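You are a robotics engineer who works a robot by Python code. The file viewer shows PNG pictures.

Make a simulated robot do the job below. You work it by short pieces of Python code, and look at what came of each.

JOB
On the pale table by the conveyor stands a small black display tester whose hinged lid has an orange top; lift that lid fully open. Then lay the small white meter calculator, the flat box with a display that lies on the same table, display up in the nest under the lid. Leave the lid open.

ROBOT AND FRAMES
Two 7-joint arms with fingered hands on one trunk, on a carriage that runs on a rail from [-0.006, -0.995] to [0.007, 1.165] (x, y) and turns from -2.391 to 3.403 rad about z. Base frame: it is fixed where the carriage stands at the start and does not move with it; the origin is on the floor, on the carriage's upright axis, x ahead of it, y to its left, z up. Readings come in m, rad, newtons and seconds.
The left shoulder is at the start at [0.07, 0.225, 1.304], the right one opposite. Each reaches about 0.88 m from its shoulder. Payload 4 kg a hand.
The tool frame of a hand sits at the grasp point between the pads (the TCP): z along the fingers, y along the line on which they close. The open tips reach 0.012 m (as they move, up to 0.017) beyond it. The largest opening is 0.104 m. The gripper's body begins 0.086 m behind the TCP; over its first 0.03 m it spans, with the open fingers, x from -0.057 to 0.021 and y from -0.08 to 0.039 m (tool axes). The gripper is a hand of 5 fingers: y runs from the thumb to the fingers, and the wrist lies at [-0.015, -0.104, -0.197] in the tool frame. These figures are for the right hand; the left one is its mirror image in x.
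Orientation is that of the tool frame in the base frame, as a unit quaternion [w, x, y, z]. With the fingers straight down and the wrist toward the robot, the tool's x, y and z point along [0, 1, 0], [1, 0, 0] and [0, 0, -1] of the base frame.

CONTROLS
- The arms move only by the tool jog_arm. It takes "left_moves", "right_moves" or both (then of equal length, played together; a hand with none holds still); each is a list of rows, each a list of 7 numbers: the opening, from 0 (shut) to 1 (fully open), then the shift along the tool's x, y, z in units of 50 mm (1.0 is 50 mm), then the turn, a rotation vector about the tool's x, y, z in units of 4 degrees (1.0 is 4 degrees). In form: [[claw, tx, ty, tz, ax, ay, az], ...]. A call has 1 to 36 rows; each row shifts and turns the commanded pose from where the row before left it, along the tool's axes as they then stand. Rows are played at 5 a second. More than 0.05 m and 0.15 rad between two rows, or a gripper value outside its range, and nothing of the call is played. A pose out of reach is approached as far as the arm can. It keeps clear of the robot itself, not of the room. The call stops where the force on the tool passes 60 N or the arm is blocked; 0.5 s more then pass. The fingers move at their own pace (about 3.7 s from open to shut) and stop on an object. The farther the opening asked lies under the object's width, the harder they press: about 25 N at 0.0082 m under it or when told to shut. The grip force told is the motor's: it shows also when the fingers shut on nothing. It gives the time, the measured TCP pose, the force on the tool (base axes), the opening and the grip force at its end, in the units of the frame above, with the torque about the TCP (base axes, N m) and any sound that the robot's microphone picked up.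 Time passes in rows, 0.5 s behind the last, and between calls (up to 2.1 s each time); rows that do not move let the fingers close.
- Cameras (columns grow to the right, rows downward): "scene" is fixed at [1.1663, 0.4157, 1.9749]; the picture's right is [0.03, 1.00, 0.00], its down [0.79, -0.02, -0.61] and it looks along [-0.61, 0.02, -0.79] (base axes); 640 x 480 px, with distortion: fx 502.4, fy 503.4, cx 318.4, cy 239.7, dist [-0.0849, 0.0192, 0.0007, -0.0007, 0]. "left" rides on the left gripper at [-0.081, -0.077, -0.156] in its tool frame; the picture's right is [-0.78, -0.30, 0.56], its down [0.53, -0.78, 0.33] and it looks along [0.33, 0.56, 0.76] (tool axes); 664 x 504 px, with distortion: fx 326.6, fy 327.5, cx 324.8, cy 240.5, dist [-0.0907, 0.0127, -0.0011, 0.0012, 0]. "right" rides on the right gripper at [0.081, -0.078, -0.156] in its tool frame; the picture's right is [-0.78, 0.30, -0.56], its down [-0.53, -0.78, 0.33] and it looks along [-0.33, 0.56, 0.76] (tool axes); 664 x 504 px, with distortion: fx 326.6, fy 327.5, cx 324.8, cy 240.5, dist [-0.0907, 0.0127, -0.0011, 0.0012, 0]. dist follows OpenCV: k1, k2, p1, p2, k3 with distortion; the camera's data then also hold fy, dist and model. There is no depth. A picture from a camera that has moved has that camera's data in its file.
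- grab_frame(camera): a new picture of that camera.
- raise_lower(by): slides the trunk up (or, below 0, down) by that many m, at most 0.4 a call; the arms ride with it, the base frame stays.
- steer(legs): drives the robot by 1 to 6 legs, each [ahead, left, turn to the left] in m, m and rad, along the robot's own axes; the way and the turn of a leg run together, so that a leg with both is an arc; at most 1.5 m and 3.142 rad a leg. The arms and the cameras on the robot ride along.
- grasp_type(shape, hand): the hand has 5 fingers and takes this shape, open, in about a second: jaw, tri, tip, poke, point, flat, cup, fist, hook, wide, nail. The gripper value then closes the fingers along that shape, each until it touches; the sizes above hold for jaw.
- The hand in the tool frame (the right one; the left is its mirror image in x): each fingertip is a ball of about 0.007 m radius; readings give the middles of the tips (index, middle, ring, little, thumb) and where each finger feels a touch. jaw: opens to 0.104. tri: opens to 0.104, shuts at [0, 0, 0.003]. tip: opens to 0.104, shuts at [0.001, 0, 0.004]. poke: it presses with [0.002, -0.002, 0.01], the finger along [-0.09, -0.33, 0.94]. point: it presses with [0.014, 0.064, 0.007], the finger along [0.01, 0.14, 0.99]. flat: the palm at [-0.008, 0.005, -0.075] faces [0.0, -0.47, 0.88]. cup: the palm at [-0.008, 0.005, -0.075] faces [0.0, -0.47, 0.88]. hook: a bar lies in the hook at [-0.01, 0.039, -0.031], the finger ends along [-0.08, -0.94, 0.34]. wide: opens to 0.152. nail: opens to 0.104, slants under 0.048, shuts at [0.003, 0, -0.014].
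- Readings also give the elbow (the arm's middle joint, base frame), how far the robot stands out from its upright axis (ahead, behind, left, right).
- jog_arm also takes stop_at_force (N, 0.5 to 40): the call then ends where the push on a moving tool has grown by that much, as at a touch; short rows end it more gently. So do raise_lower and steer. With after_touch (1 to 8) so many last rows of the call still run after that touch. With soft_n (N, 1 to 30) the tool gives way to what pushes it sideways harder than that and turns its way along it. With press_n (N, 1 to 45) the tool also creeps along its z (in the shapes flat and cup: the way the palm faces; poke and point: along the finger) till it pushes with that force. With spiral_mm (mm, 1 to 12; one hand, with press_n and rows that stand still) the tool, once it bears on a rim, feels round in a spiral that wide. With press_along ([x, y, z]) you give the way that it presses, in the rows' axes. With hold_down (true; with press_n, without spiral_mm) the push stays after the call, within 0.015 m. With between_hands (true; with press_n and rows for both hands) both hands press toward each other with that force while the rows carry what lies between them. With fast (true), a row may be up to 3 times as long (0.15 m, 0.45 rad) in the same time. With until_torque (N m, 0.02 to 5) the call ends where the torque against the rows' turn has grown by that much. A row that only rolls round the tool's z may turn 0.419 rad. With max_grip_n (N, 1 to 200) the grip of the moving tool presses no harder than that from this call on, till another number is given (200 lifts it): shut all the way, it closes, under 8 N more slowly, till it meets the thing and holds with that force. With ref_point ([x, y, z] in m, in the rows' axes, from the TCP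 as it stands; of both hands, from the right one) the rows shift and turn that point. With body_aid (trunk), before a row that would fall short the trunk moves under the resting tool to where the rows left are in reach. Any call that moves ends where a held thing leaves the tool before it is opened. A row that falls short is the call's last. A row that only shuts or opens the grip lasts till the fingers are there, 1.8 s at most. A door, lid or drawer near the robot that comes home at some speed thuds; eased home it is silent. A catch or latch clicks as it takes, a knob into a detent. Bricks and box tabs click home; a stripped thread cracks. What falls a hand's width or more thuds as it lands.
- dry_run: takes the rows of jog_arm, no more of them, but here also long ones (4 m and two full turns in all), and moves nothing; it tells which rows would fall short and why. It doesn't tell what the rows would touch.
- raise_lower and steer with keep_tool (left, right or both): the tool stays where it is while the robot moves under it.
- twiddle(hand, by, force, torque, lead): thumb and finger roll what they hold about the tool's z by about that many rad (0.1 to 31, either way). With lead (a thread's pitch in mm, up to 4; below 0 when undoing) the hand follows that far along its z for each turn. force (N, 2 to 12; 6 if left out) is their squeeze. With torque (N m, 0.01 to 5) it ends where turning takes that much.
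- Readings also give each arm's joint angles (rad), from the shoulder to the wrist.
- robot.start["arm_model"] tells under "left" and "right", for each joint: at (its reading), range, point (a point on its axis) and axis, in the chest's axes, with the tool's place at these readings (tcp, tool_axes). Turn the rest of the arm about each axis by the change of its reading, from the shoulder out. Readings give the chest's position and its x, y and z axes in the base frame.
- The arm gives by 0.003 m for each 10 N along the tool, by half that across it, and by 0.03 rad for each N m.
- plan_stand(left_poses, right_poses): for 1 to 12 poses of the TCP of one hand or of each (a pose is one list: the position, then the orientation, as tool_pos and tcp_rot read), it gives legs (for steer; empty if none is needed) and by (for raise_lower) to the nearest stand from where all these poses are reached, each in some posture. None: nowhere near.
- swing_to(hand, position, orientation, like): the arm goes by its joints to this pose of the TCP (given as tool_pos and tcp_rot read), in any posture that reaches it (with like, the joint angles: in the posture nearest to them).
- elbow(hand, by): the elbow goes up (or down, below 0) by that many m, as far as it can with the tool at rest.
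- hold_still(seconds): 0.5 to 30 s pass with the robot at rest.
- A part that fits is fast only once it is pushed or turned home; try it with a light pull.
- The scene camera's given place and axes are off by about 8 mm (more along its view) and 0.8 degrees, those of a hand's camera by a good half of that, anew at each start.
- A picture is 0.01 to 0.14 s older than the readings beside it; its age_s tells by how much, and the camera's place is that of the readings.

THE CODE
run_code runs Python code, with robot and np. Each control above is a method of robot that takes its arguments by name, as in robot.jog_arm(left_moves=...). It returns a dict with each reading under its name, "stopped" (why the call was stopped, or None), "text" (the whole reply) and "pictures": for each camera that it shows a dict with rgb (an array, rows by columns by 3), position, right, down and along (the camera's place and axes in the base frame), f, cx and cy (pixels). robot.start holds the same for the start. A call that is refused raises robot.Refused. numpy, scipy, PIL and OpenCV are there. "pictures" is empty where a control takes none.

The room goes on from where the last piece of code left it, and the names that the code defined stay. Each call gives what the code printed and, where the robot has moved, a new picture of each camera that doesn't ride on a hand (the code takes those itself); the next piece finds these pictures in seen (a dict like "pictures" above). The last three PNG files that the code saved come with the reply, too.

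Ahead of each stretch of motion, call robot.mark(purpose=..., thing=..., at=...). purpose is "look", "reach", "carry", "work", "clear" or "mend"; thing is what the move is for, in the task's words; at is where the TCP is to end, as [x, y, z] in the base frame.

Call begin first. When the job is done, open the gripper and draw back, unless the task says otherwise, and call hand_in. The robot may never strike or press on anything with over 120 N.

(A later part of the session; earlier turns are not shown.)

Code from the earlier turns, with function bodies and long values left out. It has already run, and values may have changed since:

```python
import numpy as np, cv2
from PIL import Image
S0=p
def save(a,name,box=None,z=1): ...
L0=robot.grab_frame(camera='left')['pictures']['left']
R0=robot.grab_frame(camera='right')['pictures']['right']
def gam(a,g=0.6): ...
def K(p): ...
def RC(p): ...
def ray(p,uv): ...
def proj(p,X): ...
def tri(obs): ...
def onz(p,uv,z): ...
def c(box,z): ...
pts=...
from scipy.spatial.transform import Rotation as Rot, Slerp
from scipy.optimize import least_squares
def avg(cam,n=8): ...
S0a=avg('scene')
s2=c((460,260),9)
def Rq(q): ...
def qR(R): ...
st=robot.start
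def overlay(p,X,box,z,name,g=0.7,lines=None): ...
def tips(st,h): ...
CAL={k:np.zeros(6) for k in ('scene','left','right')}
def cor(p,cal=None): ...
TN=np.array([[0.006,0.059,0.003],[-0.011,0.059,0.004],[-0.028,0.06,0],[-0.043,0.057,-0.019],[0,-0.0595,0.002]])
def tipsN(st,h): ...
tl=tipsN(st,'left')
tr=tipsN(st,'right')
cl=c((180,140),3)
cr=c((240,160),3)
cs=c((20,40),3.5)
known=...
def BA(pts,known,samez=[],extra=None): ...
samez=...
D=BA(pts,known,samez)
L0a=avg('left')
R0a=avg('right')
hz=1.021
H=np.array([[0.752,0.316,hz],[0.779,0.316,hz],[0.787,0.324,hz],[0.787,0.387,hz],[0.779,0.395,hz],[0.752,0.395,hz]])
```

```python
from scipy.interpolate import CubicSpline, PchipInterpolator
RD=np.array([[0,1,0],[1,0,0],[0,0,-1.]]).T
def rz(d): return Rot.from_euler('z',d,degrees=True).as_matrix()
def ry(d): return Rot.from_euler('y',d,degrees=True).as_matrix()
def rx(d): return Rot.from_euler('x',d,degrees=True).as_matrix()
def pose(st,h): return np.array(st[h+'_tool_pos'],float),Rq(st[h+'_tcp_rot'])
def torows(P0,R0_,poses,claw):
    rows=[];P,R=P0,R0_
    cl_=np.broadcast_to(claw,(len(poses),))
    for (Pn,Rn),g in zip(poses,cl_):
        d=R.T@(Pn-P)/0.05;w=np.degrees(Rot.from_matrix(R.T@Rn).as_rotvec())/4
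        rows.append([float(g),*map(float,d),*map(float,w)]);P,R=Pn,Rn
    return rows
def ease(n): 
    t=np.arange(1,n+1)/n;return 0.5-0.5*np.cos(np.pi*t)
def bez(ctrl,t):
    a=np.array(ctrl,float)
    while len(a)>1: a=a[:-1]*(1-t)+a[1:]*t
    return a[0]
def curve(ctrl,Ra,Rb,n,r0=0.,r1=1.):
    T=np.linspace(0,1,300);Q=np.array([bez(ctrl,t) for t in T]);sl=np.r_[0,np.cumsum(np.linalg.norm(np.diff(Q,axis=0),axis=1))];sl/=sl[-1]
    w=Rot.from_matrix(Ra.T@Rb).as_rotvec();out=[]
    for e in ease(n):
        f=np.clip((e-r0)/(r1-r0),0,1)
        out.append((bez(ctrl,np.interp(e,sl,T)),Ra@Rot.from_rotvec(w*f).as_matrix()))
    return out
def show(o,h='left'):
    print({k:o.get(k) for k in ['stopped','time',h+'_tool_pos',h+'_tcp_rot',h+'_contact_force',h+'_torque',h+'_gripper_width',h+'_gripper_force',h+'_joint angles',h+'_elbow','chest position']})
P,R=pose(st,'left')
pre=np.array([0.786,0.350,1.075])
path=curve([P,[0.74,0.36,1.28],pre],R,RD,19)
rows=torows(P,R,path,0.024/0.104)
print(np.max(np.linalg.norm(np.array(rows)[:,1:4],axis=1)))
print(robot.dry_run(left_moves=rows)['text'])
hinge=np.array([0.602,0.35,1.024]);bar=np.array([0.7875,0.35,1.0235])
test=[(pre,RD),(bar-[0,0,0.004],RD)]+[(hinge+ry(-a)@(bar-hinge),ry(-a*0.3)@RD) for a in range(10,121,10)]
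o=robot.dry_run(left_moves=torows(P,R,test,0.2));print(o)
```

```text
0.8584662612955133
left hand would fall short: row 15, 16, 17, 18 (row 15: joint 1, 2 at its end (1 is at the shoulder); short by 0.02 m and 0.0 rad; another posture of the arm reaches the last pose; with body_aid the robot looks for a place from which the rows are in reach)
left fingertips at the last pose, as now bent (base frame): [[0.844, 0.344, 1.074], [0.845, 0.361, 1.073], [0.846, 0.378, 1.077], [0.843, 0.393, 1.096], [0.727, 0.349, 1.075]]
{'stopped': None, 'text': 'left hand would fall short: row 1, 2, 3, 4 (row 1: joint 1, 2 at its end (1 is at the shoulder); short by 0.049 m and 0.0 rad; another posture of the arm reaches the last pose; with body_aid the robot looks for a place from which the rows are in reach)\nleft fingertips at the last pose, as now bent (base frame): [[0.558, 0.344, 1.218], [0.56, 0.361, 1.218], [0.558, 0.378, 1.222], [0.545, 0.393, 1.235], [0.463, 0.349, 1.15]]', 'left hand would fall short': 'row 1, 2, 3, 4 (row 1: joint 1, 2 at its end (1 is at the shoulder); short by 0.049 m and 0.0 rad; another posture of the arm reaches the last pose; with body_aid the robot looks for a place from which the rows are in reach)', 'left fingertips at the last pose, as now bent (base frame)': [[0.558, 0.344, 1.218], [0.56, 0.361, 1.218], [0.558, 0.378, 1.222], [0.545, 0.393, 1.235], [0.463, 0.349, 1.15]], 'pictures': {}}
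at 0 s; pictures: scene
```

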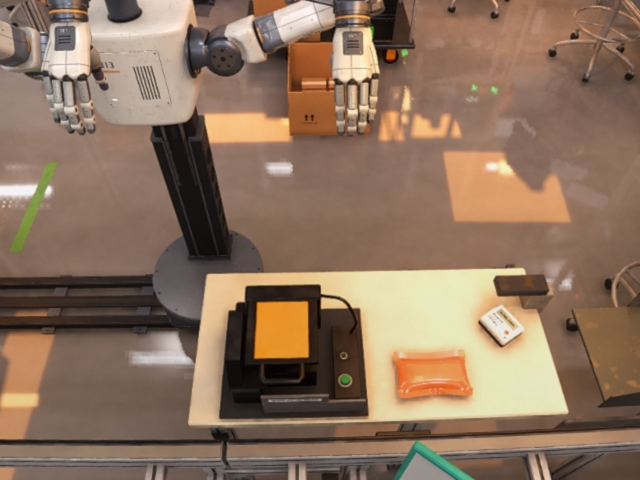

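```python
AM=robot.start['arm_model']
def rv(a,t):
    a=np.array(a)/np.linalg.norm(a);Kx=np.array([[0,-a[2],a[1]],[a[2],0,-a[0]],[-a[1],a[0],0]]);return np.eye(3)+np.sin(t)*Kx+(1-np.cos(t))*Kx@Kx
def fk(h,q):
    m=AM[h];R=np.eye(3);t=np.zeros(3);J=[]
    for i in range(7):
        p=np.array(m['point'][i]);J.append(R@p+t);Ri=rv(m['axis'][i],q[i]-m['at'][i]);t=t+R@(p-Ri@p);R=R@Ri
    return R@m['tcp']+t,R@np.array(m['tool_axes']).T,np.array(J)
def ik(h,P,R,stand,q0,w=0.003):
    y,th,z=stand;C=np.array([0.006*y,y,z]);Rc=rz(th);Pc=Rc.T@(P-C);Rt=Rc.T@R
    lo,hi=np.array(AM[h]['range']).T
    def f(q):
        p,r,_=fk(h,q);return np.r_[p-Pc,0.3*Rot.from_matrix(Rt.T@r).as_rotvec(),w*(q-q0)]
    o=least_squares(f,np.clip(q0,lo+.01,hi-.01),bounds=(lo,hi))
    J=fk(h,o.x)[2]@Rc.T+C
    return o.x,np.linalg.norm(o.fun[:6]),J
for h in ('left','right'):
    J=fk(h,AM[h]['at'])[2];print(np.linalg.norm(J[3]-J[1]),np.linalg.norm(J[5]-J[3]),max(np.linalg.norm(fk(h,[0,0,0,a,0,0,0])[2][5]-J[1]) for a in np.linspace(.035,1,20)))
    print(fk(h,[0,0,0,1.57,0,0,0]))
qL=np.array([1.0,0.6,-0.8,1.0,0.,0.,0.]);qR=np.array(AM['right']['at'])
rng=np.random.default_rng(0)
for h,stand in (('left',(0,0,1.304)),('right',(0.55,0,1.304)),('right',(0.3,25,1.304))):
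    print(h,stand)
    for k in range(6):
        q0=np.array(AM[h]['at'])+(rng.normal(size=7)*0.7 if k else 0)
        q,e,J=ik(h,bar,RD,stand,q0);print(q.round(2),round(e,4),J[3])
print(robot.plan_stand(right_poses=[[*bar,*qR(RD)],[0.555,0.35,1.205,*qR(ry(-30)@RD)]])['text'])
print(robot.plan_stand(left_poses=[[*bar,*qR(RD)],[0.607,0.881,0.88,*qR(rz(29.5)@RD)],[0.677,0.355,0.93,*qR(rz(90)@RD)]])['text'])
print(robot.plan_stand(right_poses=[[*bar,*qR(RD)],[0.607,0.881,0.88,*qR(rz(29.5)@RD)],[0.677,0.355,0.93,*qR(rz(-90)@RD)]])['text'])
```

```text
0.3406121254447645 0.3206713426547499 0.6612589425709292
(array([ 0.6303,  0.21  , -0.3956]), array([[ 0.0001,  0.6025,  0.7981],
       [ 1.    , -0.0002,  0.    ],
       [ 0.0002,  0.7981, -0.6025]]), array([[ 0.07  ,  0.155 ,  0.    ],
       [ 0.07  ,  0.225 ,  0.    ],
       [ 0.07  ,  0.225 , -0.102 ],
       [ 0.09  ,  0.225 , -0.34  ],
       [ 0.1923,  0.225 , -0.3601],
       [ 0.41  ,  0.2251, -0.3602],
       [ 0.465 ,  0.2251, -0.3602]]))
0.3405630338131254 0.32062791519142564 0.6611792116836268
(array([ 0.6305, -0.2102, -0.3957]), array([[-0.    ,  0.6024,  0.7982],
       [ 1.    ,  0.    ,  0.    ],
       [ 0.    ,  0.7982, -0.6024]]), array([[ 0.07  , -0.155 ,  0.    ],
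       [ 0.07  , -0.225 ,  0.    ],
       [ 0.07  , -0.2251, -0.102 ],
       [ 0.0901, -0.225 , -0.34  ],
       [ 0.1924, -0.2251, -0.3601],
       [ 0.4101, -0.2252, -0.3603],
       [ 0.4652, -0.2252, -0.3603]]))
left (0, 0, 1.304)
[-1.15  2.57  0.45  1.19  2.   -0.31  0.46] 0.0645 [0.3422 0.4028 1.4056]
[-1.15  2.57  0.45  1.19  1.99 -0.31  0.47] 0.0645 [0.3422 0.4028 1.4056]
[ 1.2   0.48 -0.81  0.7   0.87 -1.01  0.07] 0.0001 [0.3626 0.3683 1.2048]
[-1.15  2.57  0.45  1.19  2.   -0.31  0.46] 0.0645 [0.3422 0.4028 1.4056]
[ 1.12  0.38 -0.42  0.7   0.58 -1.1  -0.04] 0.0002 [0.3653 0.3426 1.1816]
[-1.15  2.57  0.45  1.19  2.   -0.31  0.46] 0.0645 [0.3422 0.4028 1.4056]
right (0.55, 0, 1.304)
[ 1.54  0.39 -1.82  0.87 -1.81  0.8  -2.48] 0.0001 [0.3943 0.2124 1.2879]
[ 1.75  0.27 -2.42  0.87 -1.28  0.55 -2.49] 0.0002 [0.4018 0.2462 1.3472]
[ 1.61  0.37 -2.01  0.87 -1.67  0.72 -2.46] 0.0002 [0.3969 0.2191 1.308 ]
[ 1.76  0.25 -2.48  0.87 -1.21  0.52 -2.51] 0.0002 [0.4024 0.2522 1.3525]
[ 1.67  0.34 -2.18  0.87 -1.52  0.65 -2.46] 0.0003 [0.3991 0.2283 1.3256]
[ 1.63  0.36 -2.06  0.87 -1.62  0.7  -2.46] 0.0001 [0.3977 0.2218 1.3137]
right (0.3, 25, 1.304)
[ 1.62  0.6  -1.94  1.19 -2.04  0.99 -1.86] 0.0 [0.4988 0.089  1.3122]
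[ 1.69  0.57 -2.07  1.19 -1.97  0.93 -1.83] 0.0001 [0.4987 0.0962 1.3292]
[ 1.16  0.57 -1.07  1.19 -2.52  1.3  -2.15] 0.0001 [0.4808 0.0875 1.1952]
[ 1.18  0.58 -1.11  1.19 -2.5   1.29 -2.14] 0.0001 [0.4821 0.0859 1.1998]
[ 1.9   0.4  -2.57  1.19 -1.65  0.67 -1.74] 0.0001 [0.4893 0.1437 1.3901]
[ 1.52  0.62 -1.74  1.19 -2.15  1.07 -1.92] 0.0001 [0.4975 0.0815 1.285 ]
Traceback (most recent call last):
  File "code8", line 28, in <module>
    print(robot.plan_stand(right_poses=[[*bar,*qR(RD)],[0.555,0.35,1.205,*qR(ry(-30)@RD)]])['text'])
                                               ~~^^^^
TypeError: 'numpy.ndarray' object is not callable
at 0 s; pictures: none, as the robot has not moved
```

```python
def qR(R):
    q=Rot.from_matrix(R).as_quat();return [float(q[3]),float(q[0]),float(q[1]),float(q[2])]
stand0=(0,0,1.304)
mid=np.array([0.745,0.355,1.18])
qa=np.array(st['left_joint angles'])
for seed in ([1.3,0.6,-1.0,0.9,1.0,-1.1,0.1],[1.6,0.6,-1.5,0.9,1.4,-1.1,0.1],[1.1,0.4,-0.5,0.9,0.6,-1.1,0.]):
    qm,e,J=ik('left',mid,RD,stand0,np.array(seed));print(qm.round(2),e,J[3])
    for t in np.linspace(0,1,7):
        p_,R_,J_=fk('left',qa+(qm-qa)*t);print('  ',p_+[0,0,1.304],R_[:,2],J_[3]+[0,0,1.304])
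s2p=cor(S0)
def onx(p,uv,x):
    o,d=ray(p,uv);return o+d*(x-o[0])/d[0]
b=onz(s2p,s2(570,437),0.865);print(b,[onx(s2p,s2(*q),b[0]) for q in [(838,313),(730,475),(800,275),(365,285),(340,325)]])
```

```text
[ 1.41  0.68 -0.96  1.04  1.03 -1.3   0.24] 1.818580224324124e-05 [0.3431 0.4259 1.2712]
   [0.4352 0.482  1.4072] [-0.0005 -0.0011 -1.    ] [0.0658 0.5417 1.4294]
   [0.4508 0.5567 1.3495] [ 0.0582 -0.152  -0.9867] [0.0686 0.561  1.3597]
   [0.4876 0.5859 1.2735] [ 0.072  -0.2668 -0.9611] [0.0991 0.5643 1.2963]
   [0.5461 0.5679 1.2037] [ 0.0432 -0.3272 -0.944 ] [0.152  0.5512 1.2504]
   [0.6162 0.5122 1.1596] [-0.0059 -0.311  -0.9504] [0.2181 0.5226 1.2296]
   [0.6855 0.4356 1.151 ] [-0.0352 -0.2015 -0.9789] [0.2857 0.48   1.2372]
   [0.745 0.355 1.18 ] [-0. -0. -1.] [0.3431 0.4259 1.2712]
[ 1.65  0.75 -1.48  1.04  1.35 -1.11  0.32] 2.8798538059011033e-05 [0.3319 0.4415 1.3275]
   [0.4352 0.482  1.4072] [-0.0005 -0.0011 -1.    ] [0.0658 0.5417 1.4294]
   [0.4529 0.5504 1.3396] [ 0.0456 -0.2006 -0.9786] [0.0657 0.5607 1.3616]
   [0.4948 0.5672 1.2572] [ 0.0515 -0.3478 -0.9362] [0.0967 0.5646 1.3018]
   [0.5571 0.5352 1.187 ] [ 0.0137 -0.4177 -0.9085] [0.1516 0.5532 1.2631]
   [0.6259 0.4726 1.147 ] [-0.0403 -0.3881 -0.9207] [0.2185 0.5274 1.2541]
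   [0.6897 0.4051 1.1435] [-0.0605 -0.2464 -0.9673] [0.2831 0.4894 1.277 ]
   [0.745 0.355 1.18 ] [-0.0001 -0.     -1.    ] [0.3319 0.4415 1.3275]
[ 1.24  0.51 -0.46  1.04  0.66 -1.48  0.08] 1.9714680435169958e-05 [0.3601 0.3837 1.2223]
   [0.4352 0.482  1.4072] [-0.0005 -0.0011 -1.    ] [0.0658 0.5417 1.4294]
   [0.4497 0.5646 1.3576] [ 0.0822 -0.1075 -0.9908] [0.0726 0.5622 1.3522]
   [0.4837 0.6043 1.285 ] [ 0.1081 -0.1938 -0.9751] [0.1064 0.5629 1.2811]
   [0.5404 0.5953 1.2136] [ 0.0857 -0.2471 -0.9652] [0.1622 0.5437 1.2269]
   [0.612  0.5422 1.1651] [ 0.0355 -0.2444 -0.969 ] [0.2308 0.5058 1.1976]
   [0.6847 0.4573 1.1527] [-0.0075 -0.164  -0.9864] [0.3008 0.4513 1.1966]
   [0.745 0.355 1.18 ] [ 0. -0. -1.] [0.3601 0.3837 1.2223]
[0.5541 0.9615 0.865 ] [array([0.5541, 1.0164, 0.9293]), array([0.5541, 1.0186, 0.8389]), array([0.5541, 0.9975, 0.9502]), array([0.5541, 0.875 , 0.9525]), array([0.5541, 0.8742, 0.9319])]
at 0 s; pictures: none, as the robot has not moved
```

```python
robot.mark(purpose='reach',thing="handle of the tester's lid",at=[0.7875,0.35,1.019])
o=robot.swing_to(hand='left',position=mid.tolist(),orientation=qR(RD),like=[1.5,0.72,-1.15,1.04,1.15,-1.24,0.27])
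show(o)
L1=avg('left');L1['cam']='left';o1=o
overlay(cor(L1),np.array([D[k] for k in D if k[:3] in('or_','lid','blk')]),(330,200,600,504),3.5,'l.png',0.6,[H+[0.0005,0,0.0025]])
save(gam(L1['rgb'],0.7),'a.png',None,1.5)
```

```text
{'stopped': None, 'time': 3.4, 'left_tool_pos': [0.7445, 0.3548, 1.1798], 'left_tcp_rot': [0.001, 0.707, 0.708, 0.001], 'left_contact_force': [0.5, -0.4, 1.1], 'left_torque': [-0.01, 0.03, -0.01], 'left_gripper_width': 0.1033, 'left_gripper_force': 0.0, 'left_joint angles': [1.468, 0.707, -1.093, 1.04, 1.114, -1.253, 0.272], 'left_elbow': [0.3389, 0.432, 1.2864], 'chest position': [0.0008, 0.0002, 1.3047]}
at 3 s; pictures: scene, l.png, a.png
```

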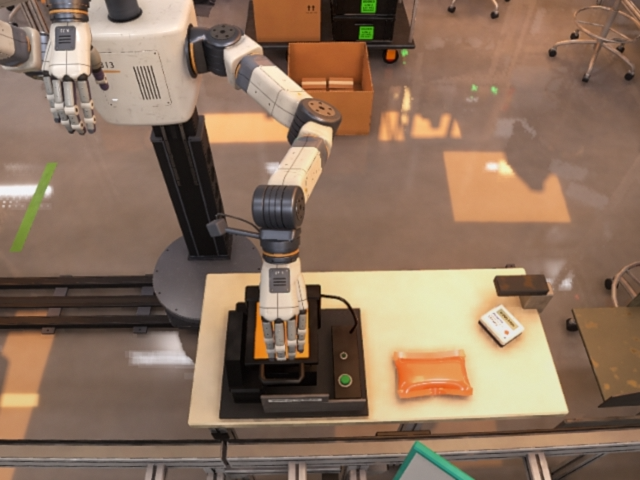

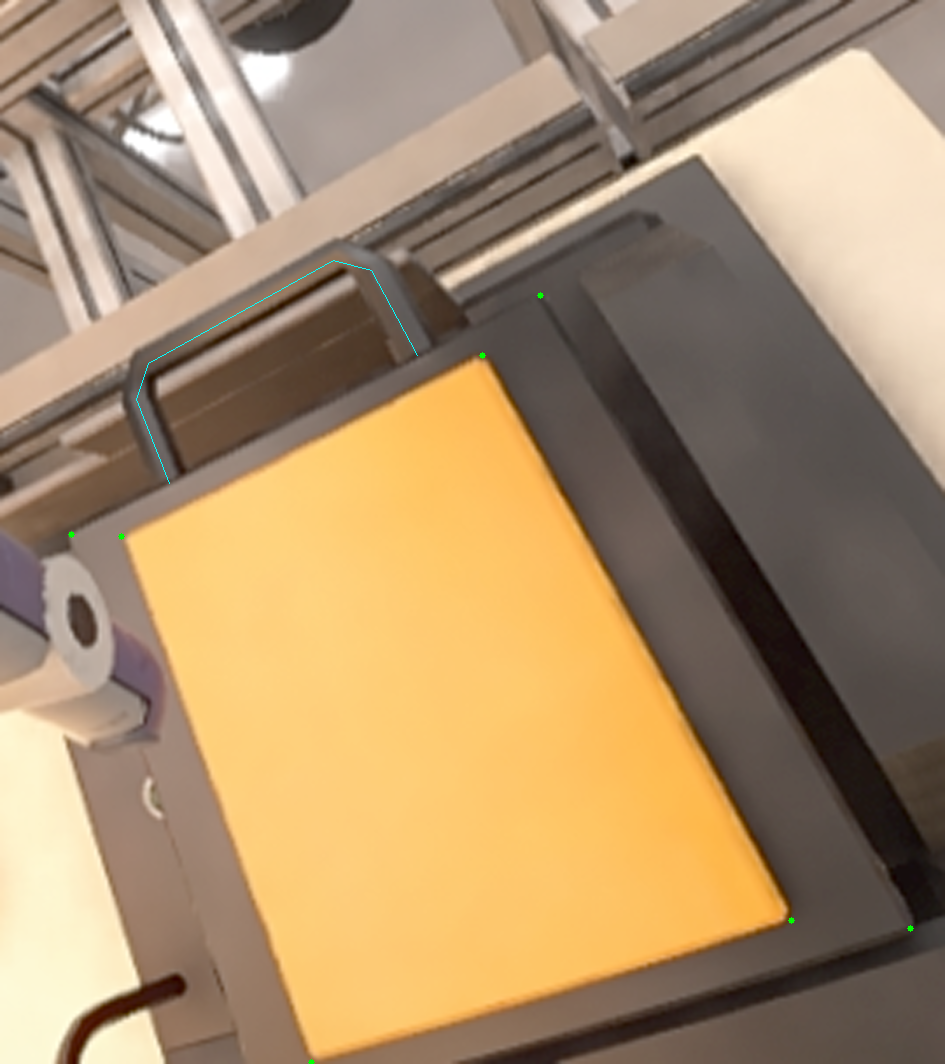

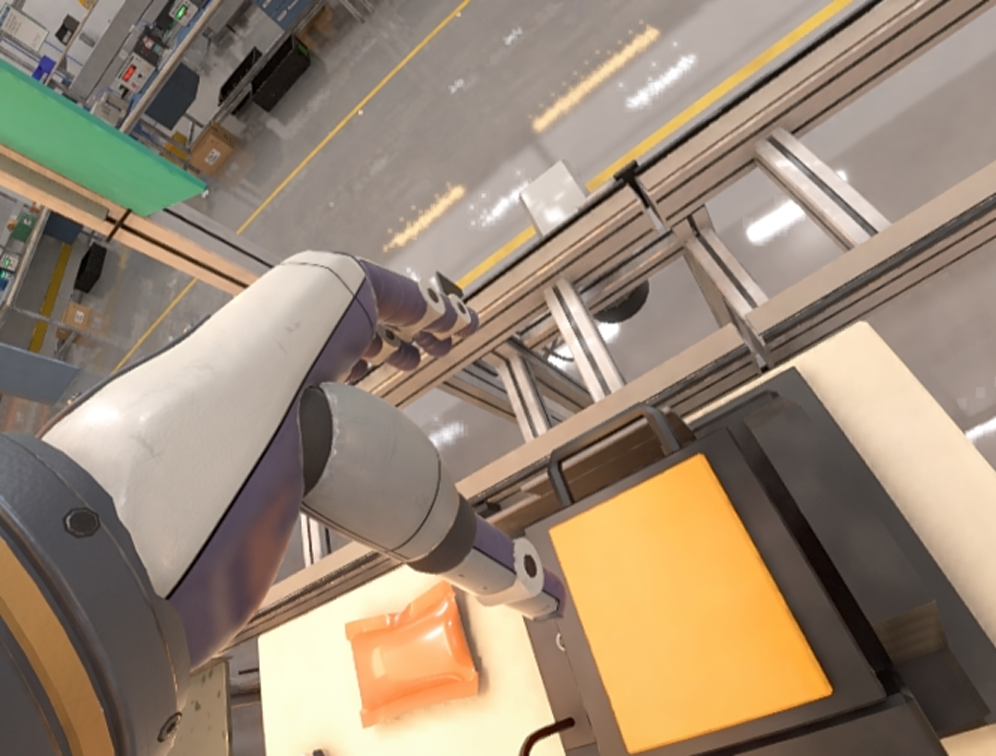

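```python
l1=c((330,200),3.5)
for k,uv in {'or_farL':(124,538),'or_farR':(480,355),'or_nearR':(788,921),'or_nearL':(311,1062),'lid_farL':(69,534),'lid_farR':(536,292),'lid_nearR':(913,930),'base_farR':(698,153),'tab_farR':(865,45),'wall_M':(58,441)}.items(): pts[k].append((L1,l1(*uv)))
for k in ('hand_L','hand_R','green'): pts.pop(k)
samez=samez[:3]+[['lid_farL','lid_farR','lid_nearR']]
D=BA(pts,known,samez)
for k,v in D.items(): print(k,v,[np.round(proj(cor(p),v)[0]-uv,1) for p,uv in pts[k]])
def yline(obs):
    A=[];b=[]
    for p,uv in obs:
        o,d=ray(cor(p),uv);n=np.array([d[2],-d[0]]);n/=np.linalg.norm(n);A.append(n);b.append(n@o[[0,2]])
    x=np.linalg.lstsq(np.array(A),np.array(b),rcond=None)[0];return x,np.array(A)@x-b
print(yline([(L1,l1(240,305)),(S0,c((235,335),10)(470,466)),(L0,c((400,120),10)(330,255)),(R0,c((75,75),10)(560,280))]))
save(gam(L1['rgb'],0.5),'l.png',(520,400,664,504),7)
save(gam(L1['rgb'],0.5),'r.png',(350,255,480,355),8)
```

```text
cost 26.082047161933644 187 {'scene': array([ 0.0016, -0.0016, -0.0044, -0.0023, -0.    , -0.0008]), 'left': array([ 0.0013,  0.0036,  0.0012, -0.0018, -0.0054, -0.0069]), 'right': array([-0.008 , -0.006 ,  0.0075, -0.0015,  0.0047, -0.008 ])}
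or_farL [0.7427 0.4105 1.0326] [array([0.2, 0.2]), array([-0.1,  0.4]), array([-0.5, -0.2]), array([-0.6, -0.2])]
or_farR [0.743  0.301  1.0327] [array([ 0.1, -0. ]), array([0.1, 0. ]), array([ 0.5, -0.1]), array([ 0.1, -0.1])]
or_nearR [0.613  0.3018 1.0332] [array([ 0.2, -0.2]), array([-0.6, -0. ]), array([0.9, 0.7]), array([ 0.2, -0.1])]
or_nearL [0.6136 0.4108 1.0326] [array([ 0.3, -0.5]), array([-0.4,  0. ]), array([-0.2,  0.5]), array([-0.1,  0.1])]
lid_farL [0.7523 0.4295 1.0255] [array([-0.2,  0.2]), array([0.8, 0.1]), array([ 0.5, -0.4]), array([0., 0.])]
lid_farR [0.7523 0.2817 1.0253] [array([ 0.2, -0.1]), array([ 0.2, -0.7]), array([0.5, 0.1]), array([0.2, 0.1])]
lid_nearR [0.6036 0.2824 1.0257] [array([-0.2, -0.4]), array([-0.2,  0.8]), array([-0.1, -0. ])]
blk_nearR [0.5659 0.274  1.0264] [array([-0.2, -0. ]), array([0.1, 0.2]), array([ 0.1, -0.2])]
blk_nearL [0.5675 0.4378 1.0257] [array([-0.1,  0.1]), array([-0.2,  0. ])]
blk_farR [0.6008 0.2739 1.0236] [array([0.1, 0.2]), array([ 0.1, -0.2])]
base_nearR [0.5436 0.2139 0.8778] [array([0.2, 0. ]), array([-0.1, -0.3])]
base_nearL [0.5465 0.5384 0.8779] [array([-0.3,  0.2]), array([-0.4,  0.1])]
base_farR [0.8117 0.2109 0.8781] [array([0.7, 0.5]), array([ 0. , -0.1]), array([-0.3,  0.2])]
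tab_farR [0.819  0.1409 0.8666] [array([-0.3, -0.2]), array([ 0.6, -0.1]), array([-0.3, -0. ]), array([0. , 0.6])]
tab_nearR [0.4238 0.1434 0.8666] [array([ 0.2, -0. ]), array([ 0.3, -0.2])]
side_topfarR [0.7414 0.2397 1.0239] [array([-0.1, -0.2]), array([-1.1,  0. ]), array([-0.9,  0.2])]
side_topnearR [0.6326 0.243  1.0254] [array([0.1, 0.1]), array([ 0.1, -0.1])]
side_topnearL [0.6321 0.2714 1.0266] [array([-0.3, -0.3]), array([-0.2,  0.4])]
wall_L [0.8001 0.5281 0.9381] [array([0.2, 0.2]), array([ 0.4, -0.1]), array([ 0.4, -0.2])]
wall_M [0.7998 0.4486 0.9708] [array([-0.3, -0.2]), array([-0.4, -0.3]), array([ 0., -0.]), array([ 0.6, -0.1])]
tab_nearL [0.4313 0.9954 0.8668] [array([-0.1,  0.2]), array([-0.1,  0.3])]
(array([0.7894, 1.0245]), array([ 0.    , -0.    , -0.0002,  0.0001]))
at 3 s; pictures: l.png, r.png
```

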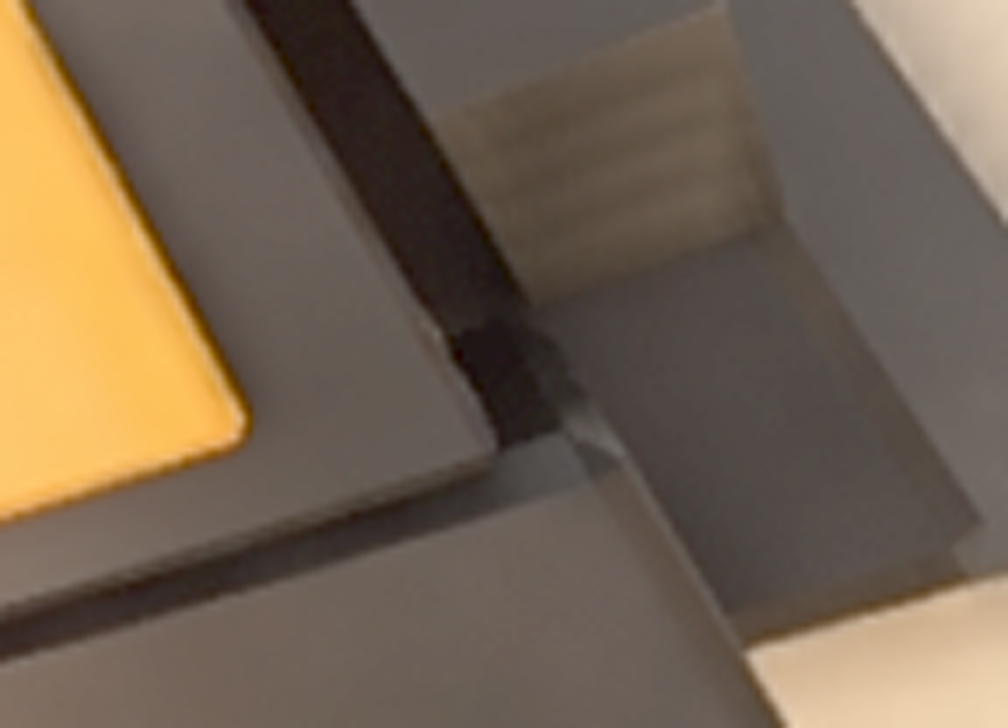

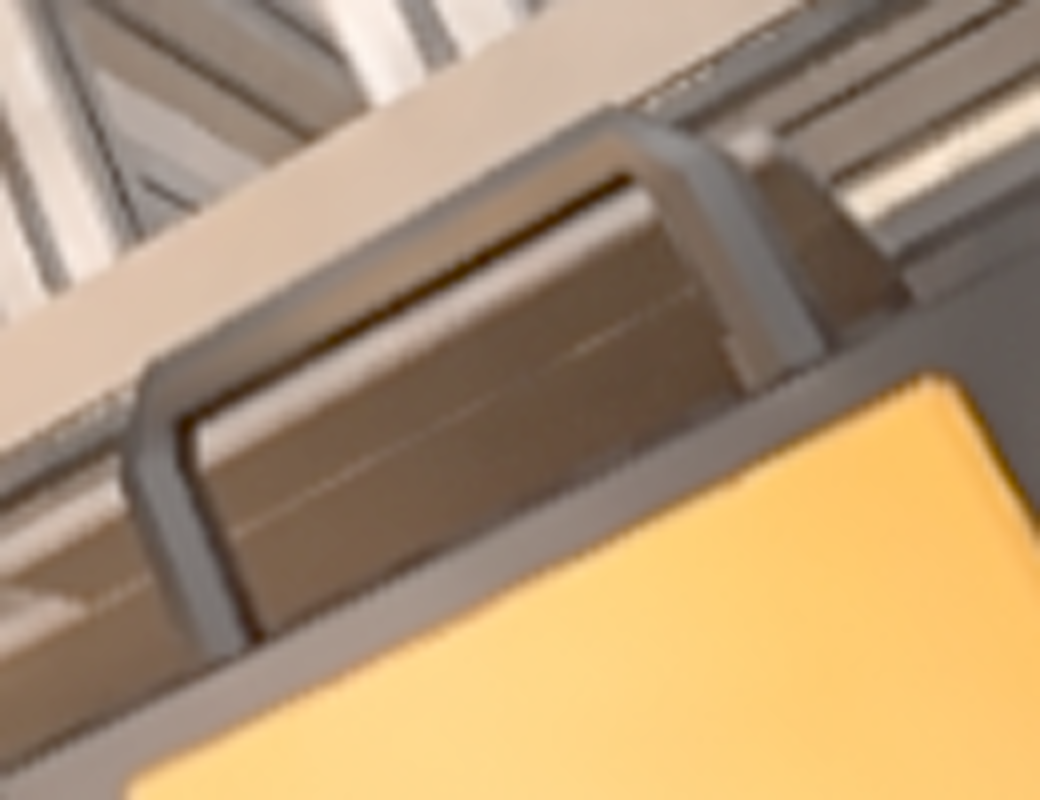

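```python
bar=np.array([0.7894,0.350,1.0245])
P,R=pose(o,'left')
pre=bar+[0,0,0.022]
path=curve([P,[0.787,0.35,1.13],pre],R,RD,13)
rows=torows(P,R,path,0.024/0.104)
print(robot.dry_run(left_moves=rows)['text'])
o=robot.jog_arm(left_moves=rows);show(o);print(o['left_fingertips'])
L2=avg('left');L2['cam']='left';o2=o
Hc=H+[0.0024,0,0.0035]
overlay(cor(L2),tips(o,'left'),(200,160,560,480),3,'l.png',0.6,[Hc])
S2=avg('scene');S2['cam']='scene'
overlay(cor(S2),tips(o,'left'),(225,310,345,410),8,'a.png',0.6,[Hc])
```

```text
every row is in reach
left fingertips at the last pose, as now bent (base frame): [[0.847, 0.344, 1.043], [0.848, 0.361, 1.042], [0.849, 0.378, 1.046], [0.847, 0.393, 1.065], [0.73, 0.35, 1.045]]
{'stopped': None, 'time': 6.3, 'left_tool_pos': [0.7887, 0.3503, 1.0471], 'left_tcp_rot': [0.0, 0.706, 0.708, 0.0], 'left_contact_force': [-0.2, -0.5, 0.1], 'left_torque': [0.04, -0.02, 0.03], 'left_gripper_width': 0.0245, 'left_gripper_force': 0.1, 'left_joint angles': [1.309, 0.531, -1.079, 0.709, 1.073, -0.981, 0.136], 'left_elbow': [0.3657, 0.3811, 1.2347], 'chest position': [0.0008, -0.0, 1.3047]}
[[-0.0059, 0.0184, 0.0038], [0.0119, 0.0193, 0.0038], [0.0272, 0.0201, 0.0003], [0.0416, 0.0222, -0.012], [-0.0006, -0.02, 0.0029]]
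at 6 s; pictures: scene, l.png, a.png
```

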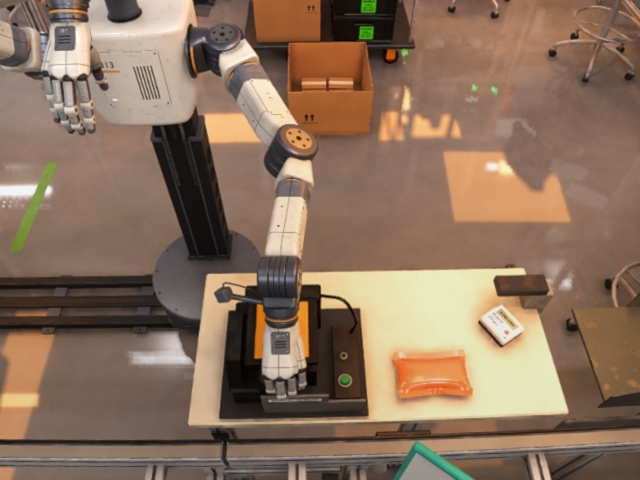

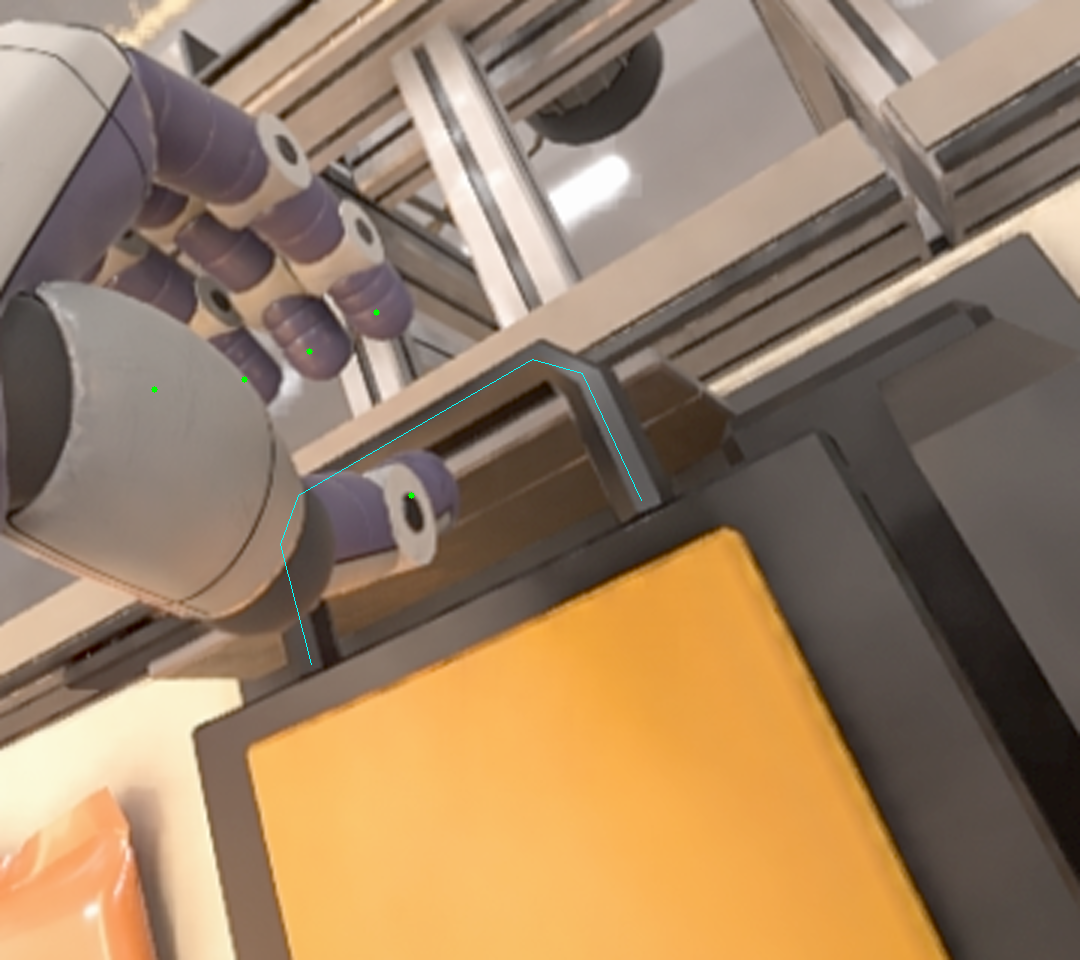

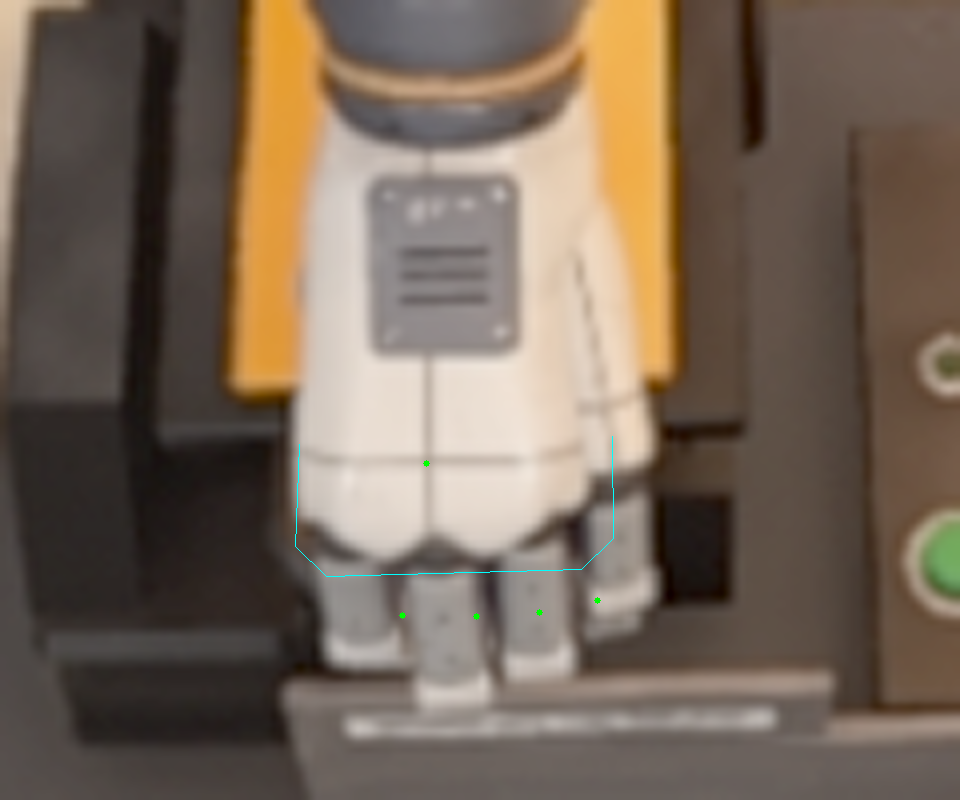

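```python
def line(Pa,Ra,Pb,Rb,n): return curve([Pa,Pb],Ra,Rb,n)
G=bar-[0,0,0.004]
o=robot.jog_arm(left_moves=torows(pre,RD,line(pre,RD,G,RD,5),0.024/0.104),stop_at_force=5);show(o)
if not o['stopped']:
    o=robot.jog_arm(left_moves=[[0,0,0,0,0,0,0]]*3,max_grip_n=18);print(o['text'])
L3=avg('left',3);L3['cam']='left'
overlay(cor(L3),tips(o,'left'),(200,160,560,480),3,'l.png',0.6,[Hc])
```

```text
{'stopped': None, 'time': 8.0, 'left_tool_pos': [0.7898, 0.3489, 1.0198], 'left_tcp_rot': [0.0, 0.706, 0.708, 0.001], 'left_contact_force': [0.2, -0.1, 0.2], 'left_torque': [-0.03, -0.01, 0.02], 'left_gripper_width': 0.0245, 'left_gripper_force': 0.1, 'left_joint angles': [1.272, 0.515, -1.072, 0.677, 1.068, -0.935, 0.12], 'left_elbow': [0.366, 0.3767, 1.2222], 'chest position': [0.0008, -0.0, 1.3047]}
time: 9.8
left_tool_pos: [0.7894, 0.349, 1.0179]
left_tcp_rot: [-0.001, 0.709, 0.705, 0.0]
left_contact_force: [-0.1, -1.6, 0.4]
left_mean force: [-0.14, -0.49, -0.02]
left_torque: [0.06, -0.01, -0.21]
left_gripper_width: 0.0044
left_gripper_force: 18.2
left_shape: jaw
left_fingertips: [[-0.0047, 0.0084, 0.0043], [0.0114, 0.0087, 0.0044], [0.0274, 0.0097, 0.0], [0.0438, 0.0059, -0.0123], [-0.0003, -0.0097, 0.0031]]
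left_touch: [[-0.0057, 0.0042, 0.0006], [0.0114, 0.0049, 0.0013], [0.0266, 0.0048, -0.0004], [0.0462, 0.0039, -0.0057], [-0.0002, -0.0067, -0.0001]]
left_joint angles: [1.271, 0.515, -1.072, 0.675, 1.073, -0.935, 0.108]
left_elbow: [0.3638, 0.376, 1.2237]
right_tool_pos: [0.4502, 0.0487, 1.4364]
right_tcp_rot: [0.0, 0.707, 0.707, 0.0]
right_contact_force: [0.1, -1.0, -1.3]
right_mean force: [-0.1, 0.03, -0.06]
right_torque: [0.01, 0.02, 0.01]
right_gripper_width: 0.1036
right_gripper_force: 0.1
right_shape: jaw
right_fingertips: [[0.0062, 0.0577, 0.0038], [-0.0111, 0.059, 0.0033], [-0.0282, 0.059, 0.0005], [-0.0441, 0.0573, -0.0195], [0.0001, -0.0594, 0.0018]]
right_joint angles: [2.358, 0.197, -1.457, 1.545, -1.435, 1.714, -1.777]
right_elbow: [0.3063, -0.2726, 1.5435]
left joints allow a turn about the tool's z of: [0.349, -1.047]
trunk travel left (down, up): [-0.799, 0.141]
robot x, y, heading: [0.002, 0.0005, 0.003]
stands out: [0.838, 0.228, 1.386, 1.215]
chest position: [0.0012, -0.0002, 1.3046]
chest axes: [[1.0, -0.0001, -0.0004], [0.0001, 1.0, 0.0001], [0.0004, -0.0001, 1.0]]
at 10 s; pictures: scene, l.png
```

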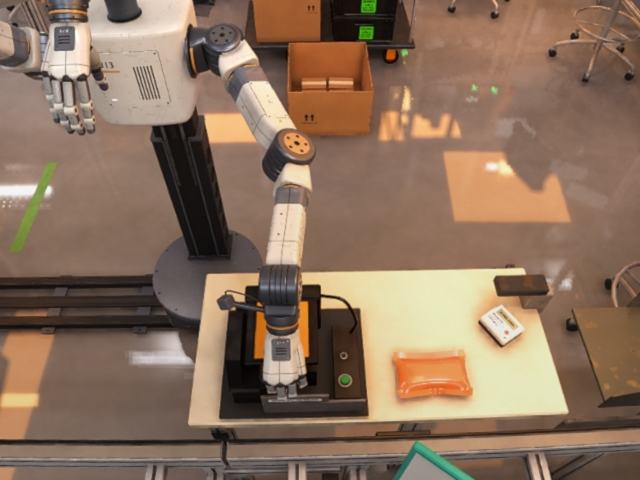

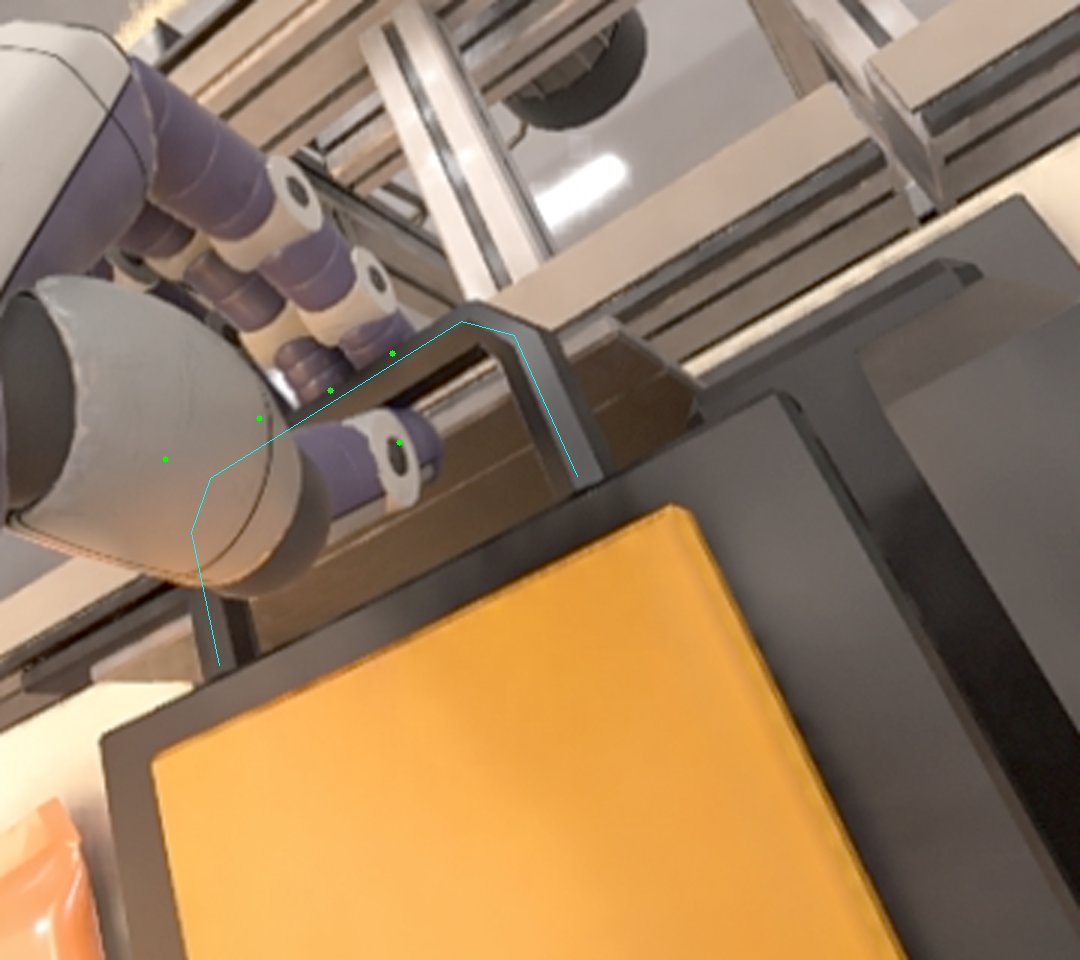

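```python
hinge=np.array([0.602,0.35,1.0235])
bt=np.array([0,-0.0005,-0.005]) # bar in tool frame
B0=G+RD@bt
kp=0.4
def lidpose(a,hinge=hinge):
    Rr=ry(-a*kp)@RD
    return hinge+ry(-a)@(B0-hinge)-Rr@bt,Rr
print(robot.dry_run(left_moves=torows(G,RD,[lidpose(a) for a in np.arange(5,126,5)],0))['text'])
robot.mark(purpose='work',thing="tester's lid",at=lidpose(105)[0].tolist())
o=robot.jog_arm(left_moves=torows(G,RD,[lidpose(a) for a in np.arange(3,49,3)],0),stop_at_force=18);show(o);print(o.get('left_touch'));print([k for k in o if k not in st])
L4=avg('left',5);L4['cam']='left';S4=avg('scene',5);S4['cam']='scene';R4=avg('right',5);R4['cam']='right';o4=o
def lidpts(a,hinge=hinge): return np.array([hinge+ry(-a)@(D[k]-hinge) for k in ['or_farL','or_farR','or_nearR','or_nearL','lid_farL','lid_farR','lid_nearR']])
def Hrot(a,hinge=hinge): return (Hc-hinge)@ry(-a).T+hinge
overlay(cor(L4),lidpts(48),(200,160,600,504),2.5,'l.png',0.6,[Hrot(48)])
overlay(cor(R4),lidpts(48),(0,40,220,290),4,'r.png',0.6,[Hrot(48)])
overlay(cor(S4),lidpts(48),(200,240,400,440),5,'a.png',0.5,[Hrot(48)])
```

```text
every row is in reach
left fingertips at the last pose, as now bent (base frame): [[0.506, 0.346, 1.177], [0.506, 0.362, 1.177], [0.504, 0.378, 1.181], [0.492, 0.394, 1.186], [0.494, 0.351, 1.164]]
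{'stopped': None, 'time': 16.6, 'left_tool_pos': [0.7315, 0.35, 1.1629], 'left_tcp_rot': [0.117, 0.702, 0.692, 0.124], 'left_contact_force': [6.5, -0.7, 0.9], 'left_torque': [0.39, -0.06, -0.21], 'left_gripper_width': 0.0037, 'left_gripper_force': 18.3, 'left_joint angles': [1.255, 0.939, -1.065, 1.478, 0.871, -0.923, 0.567], 'left_elbow': [0.2779, 0.4875, 1.2418], 'chest position': [0.0001, -0.0004, 1.3031]}
[[-0.0052, 0.0047, -0.0016], [0.0109, 0.0038, -0.0013], [0.0269, 0.0061, -0.0019], [0.0445, 0.0045, -0.0073], [-0.0001, -0.0047, -0.0038]]
['left_touch', "left joints allow a turn about the tool's z of"]
at 17 s; pictures: scene, l.png, r.png, a.png
```

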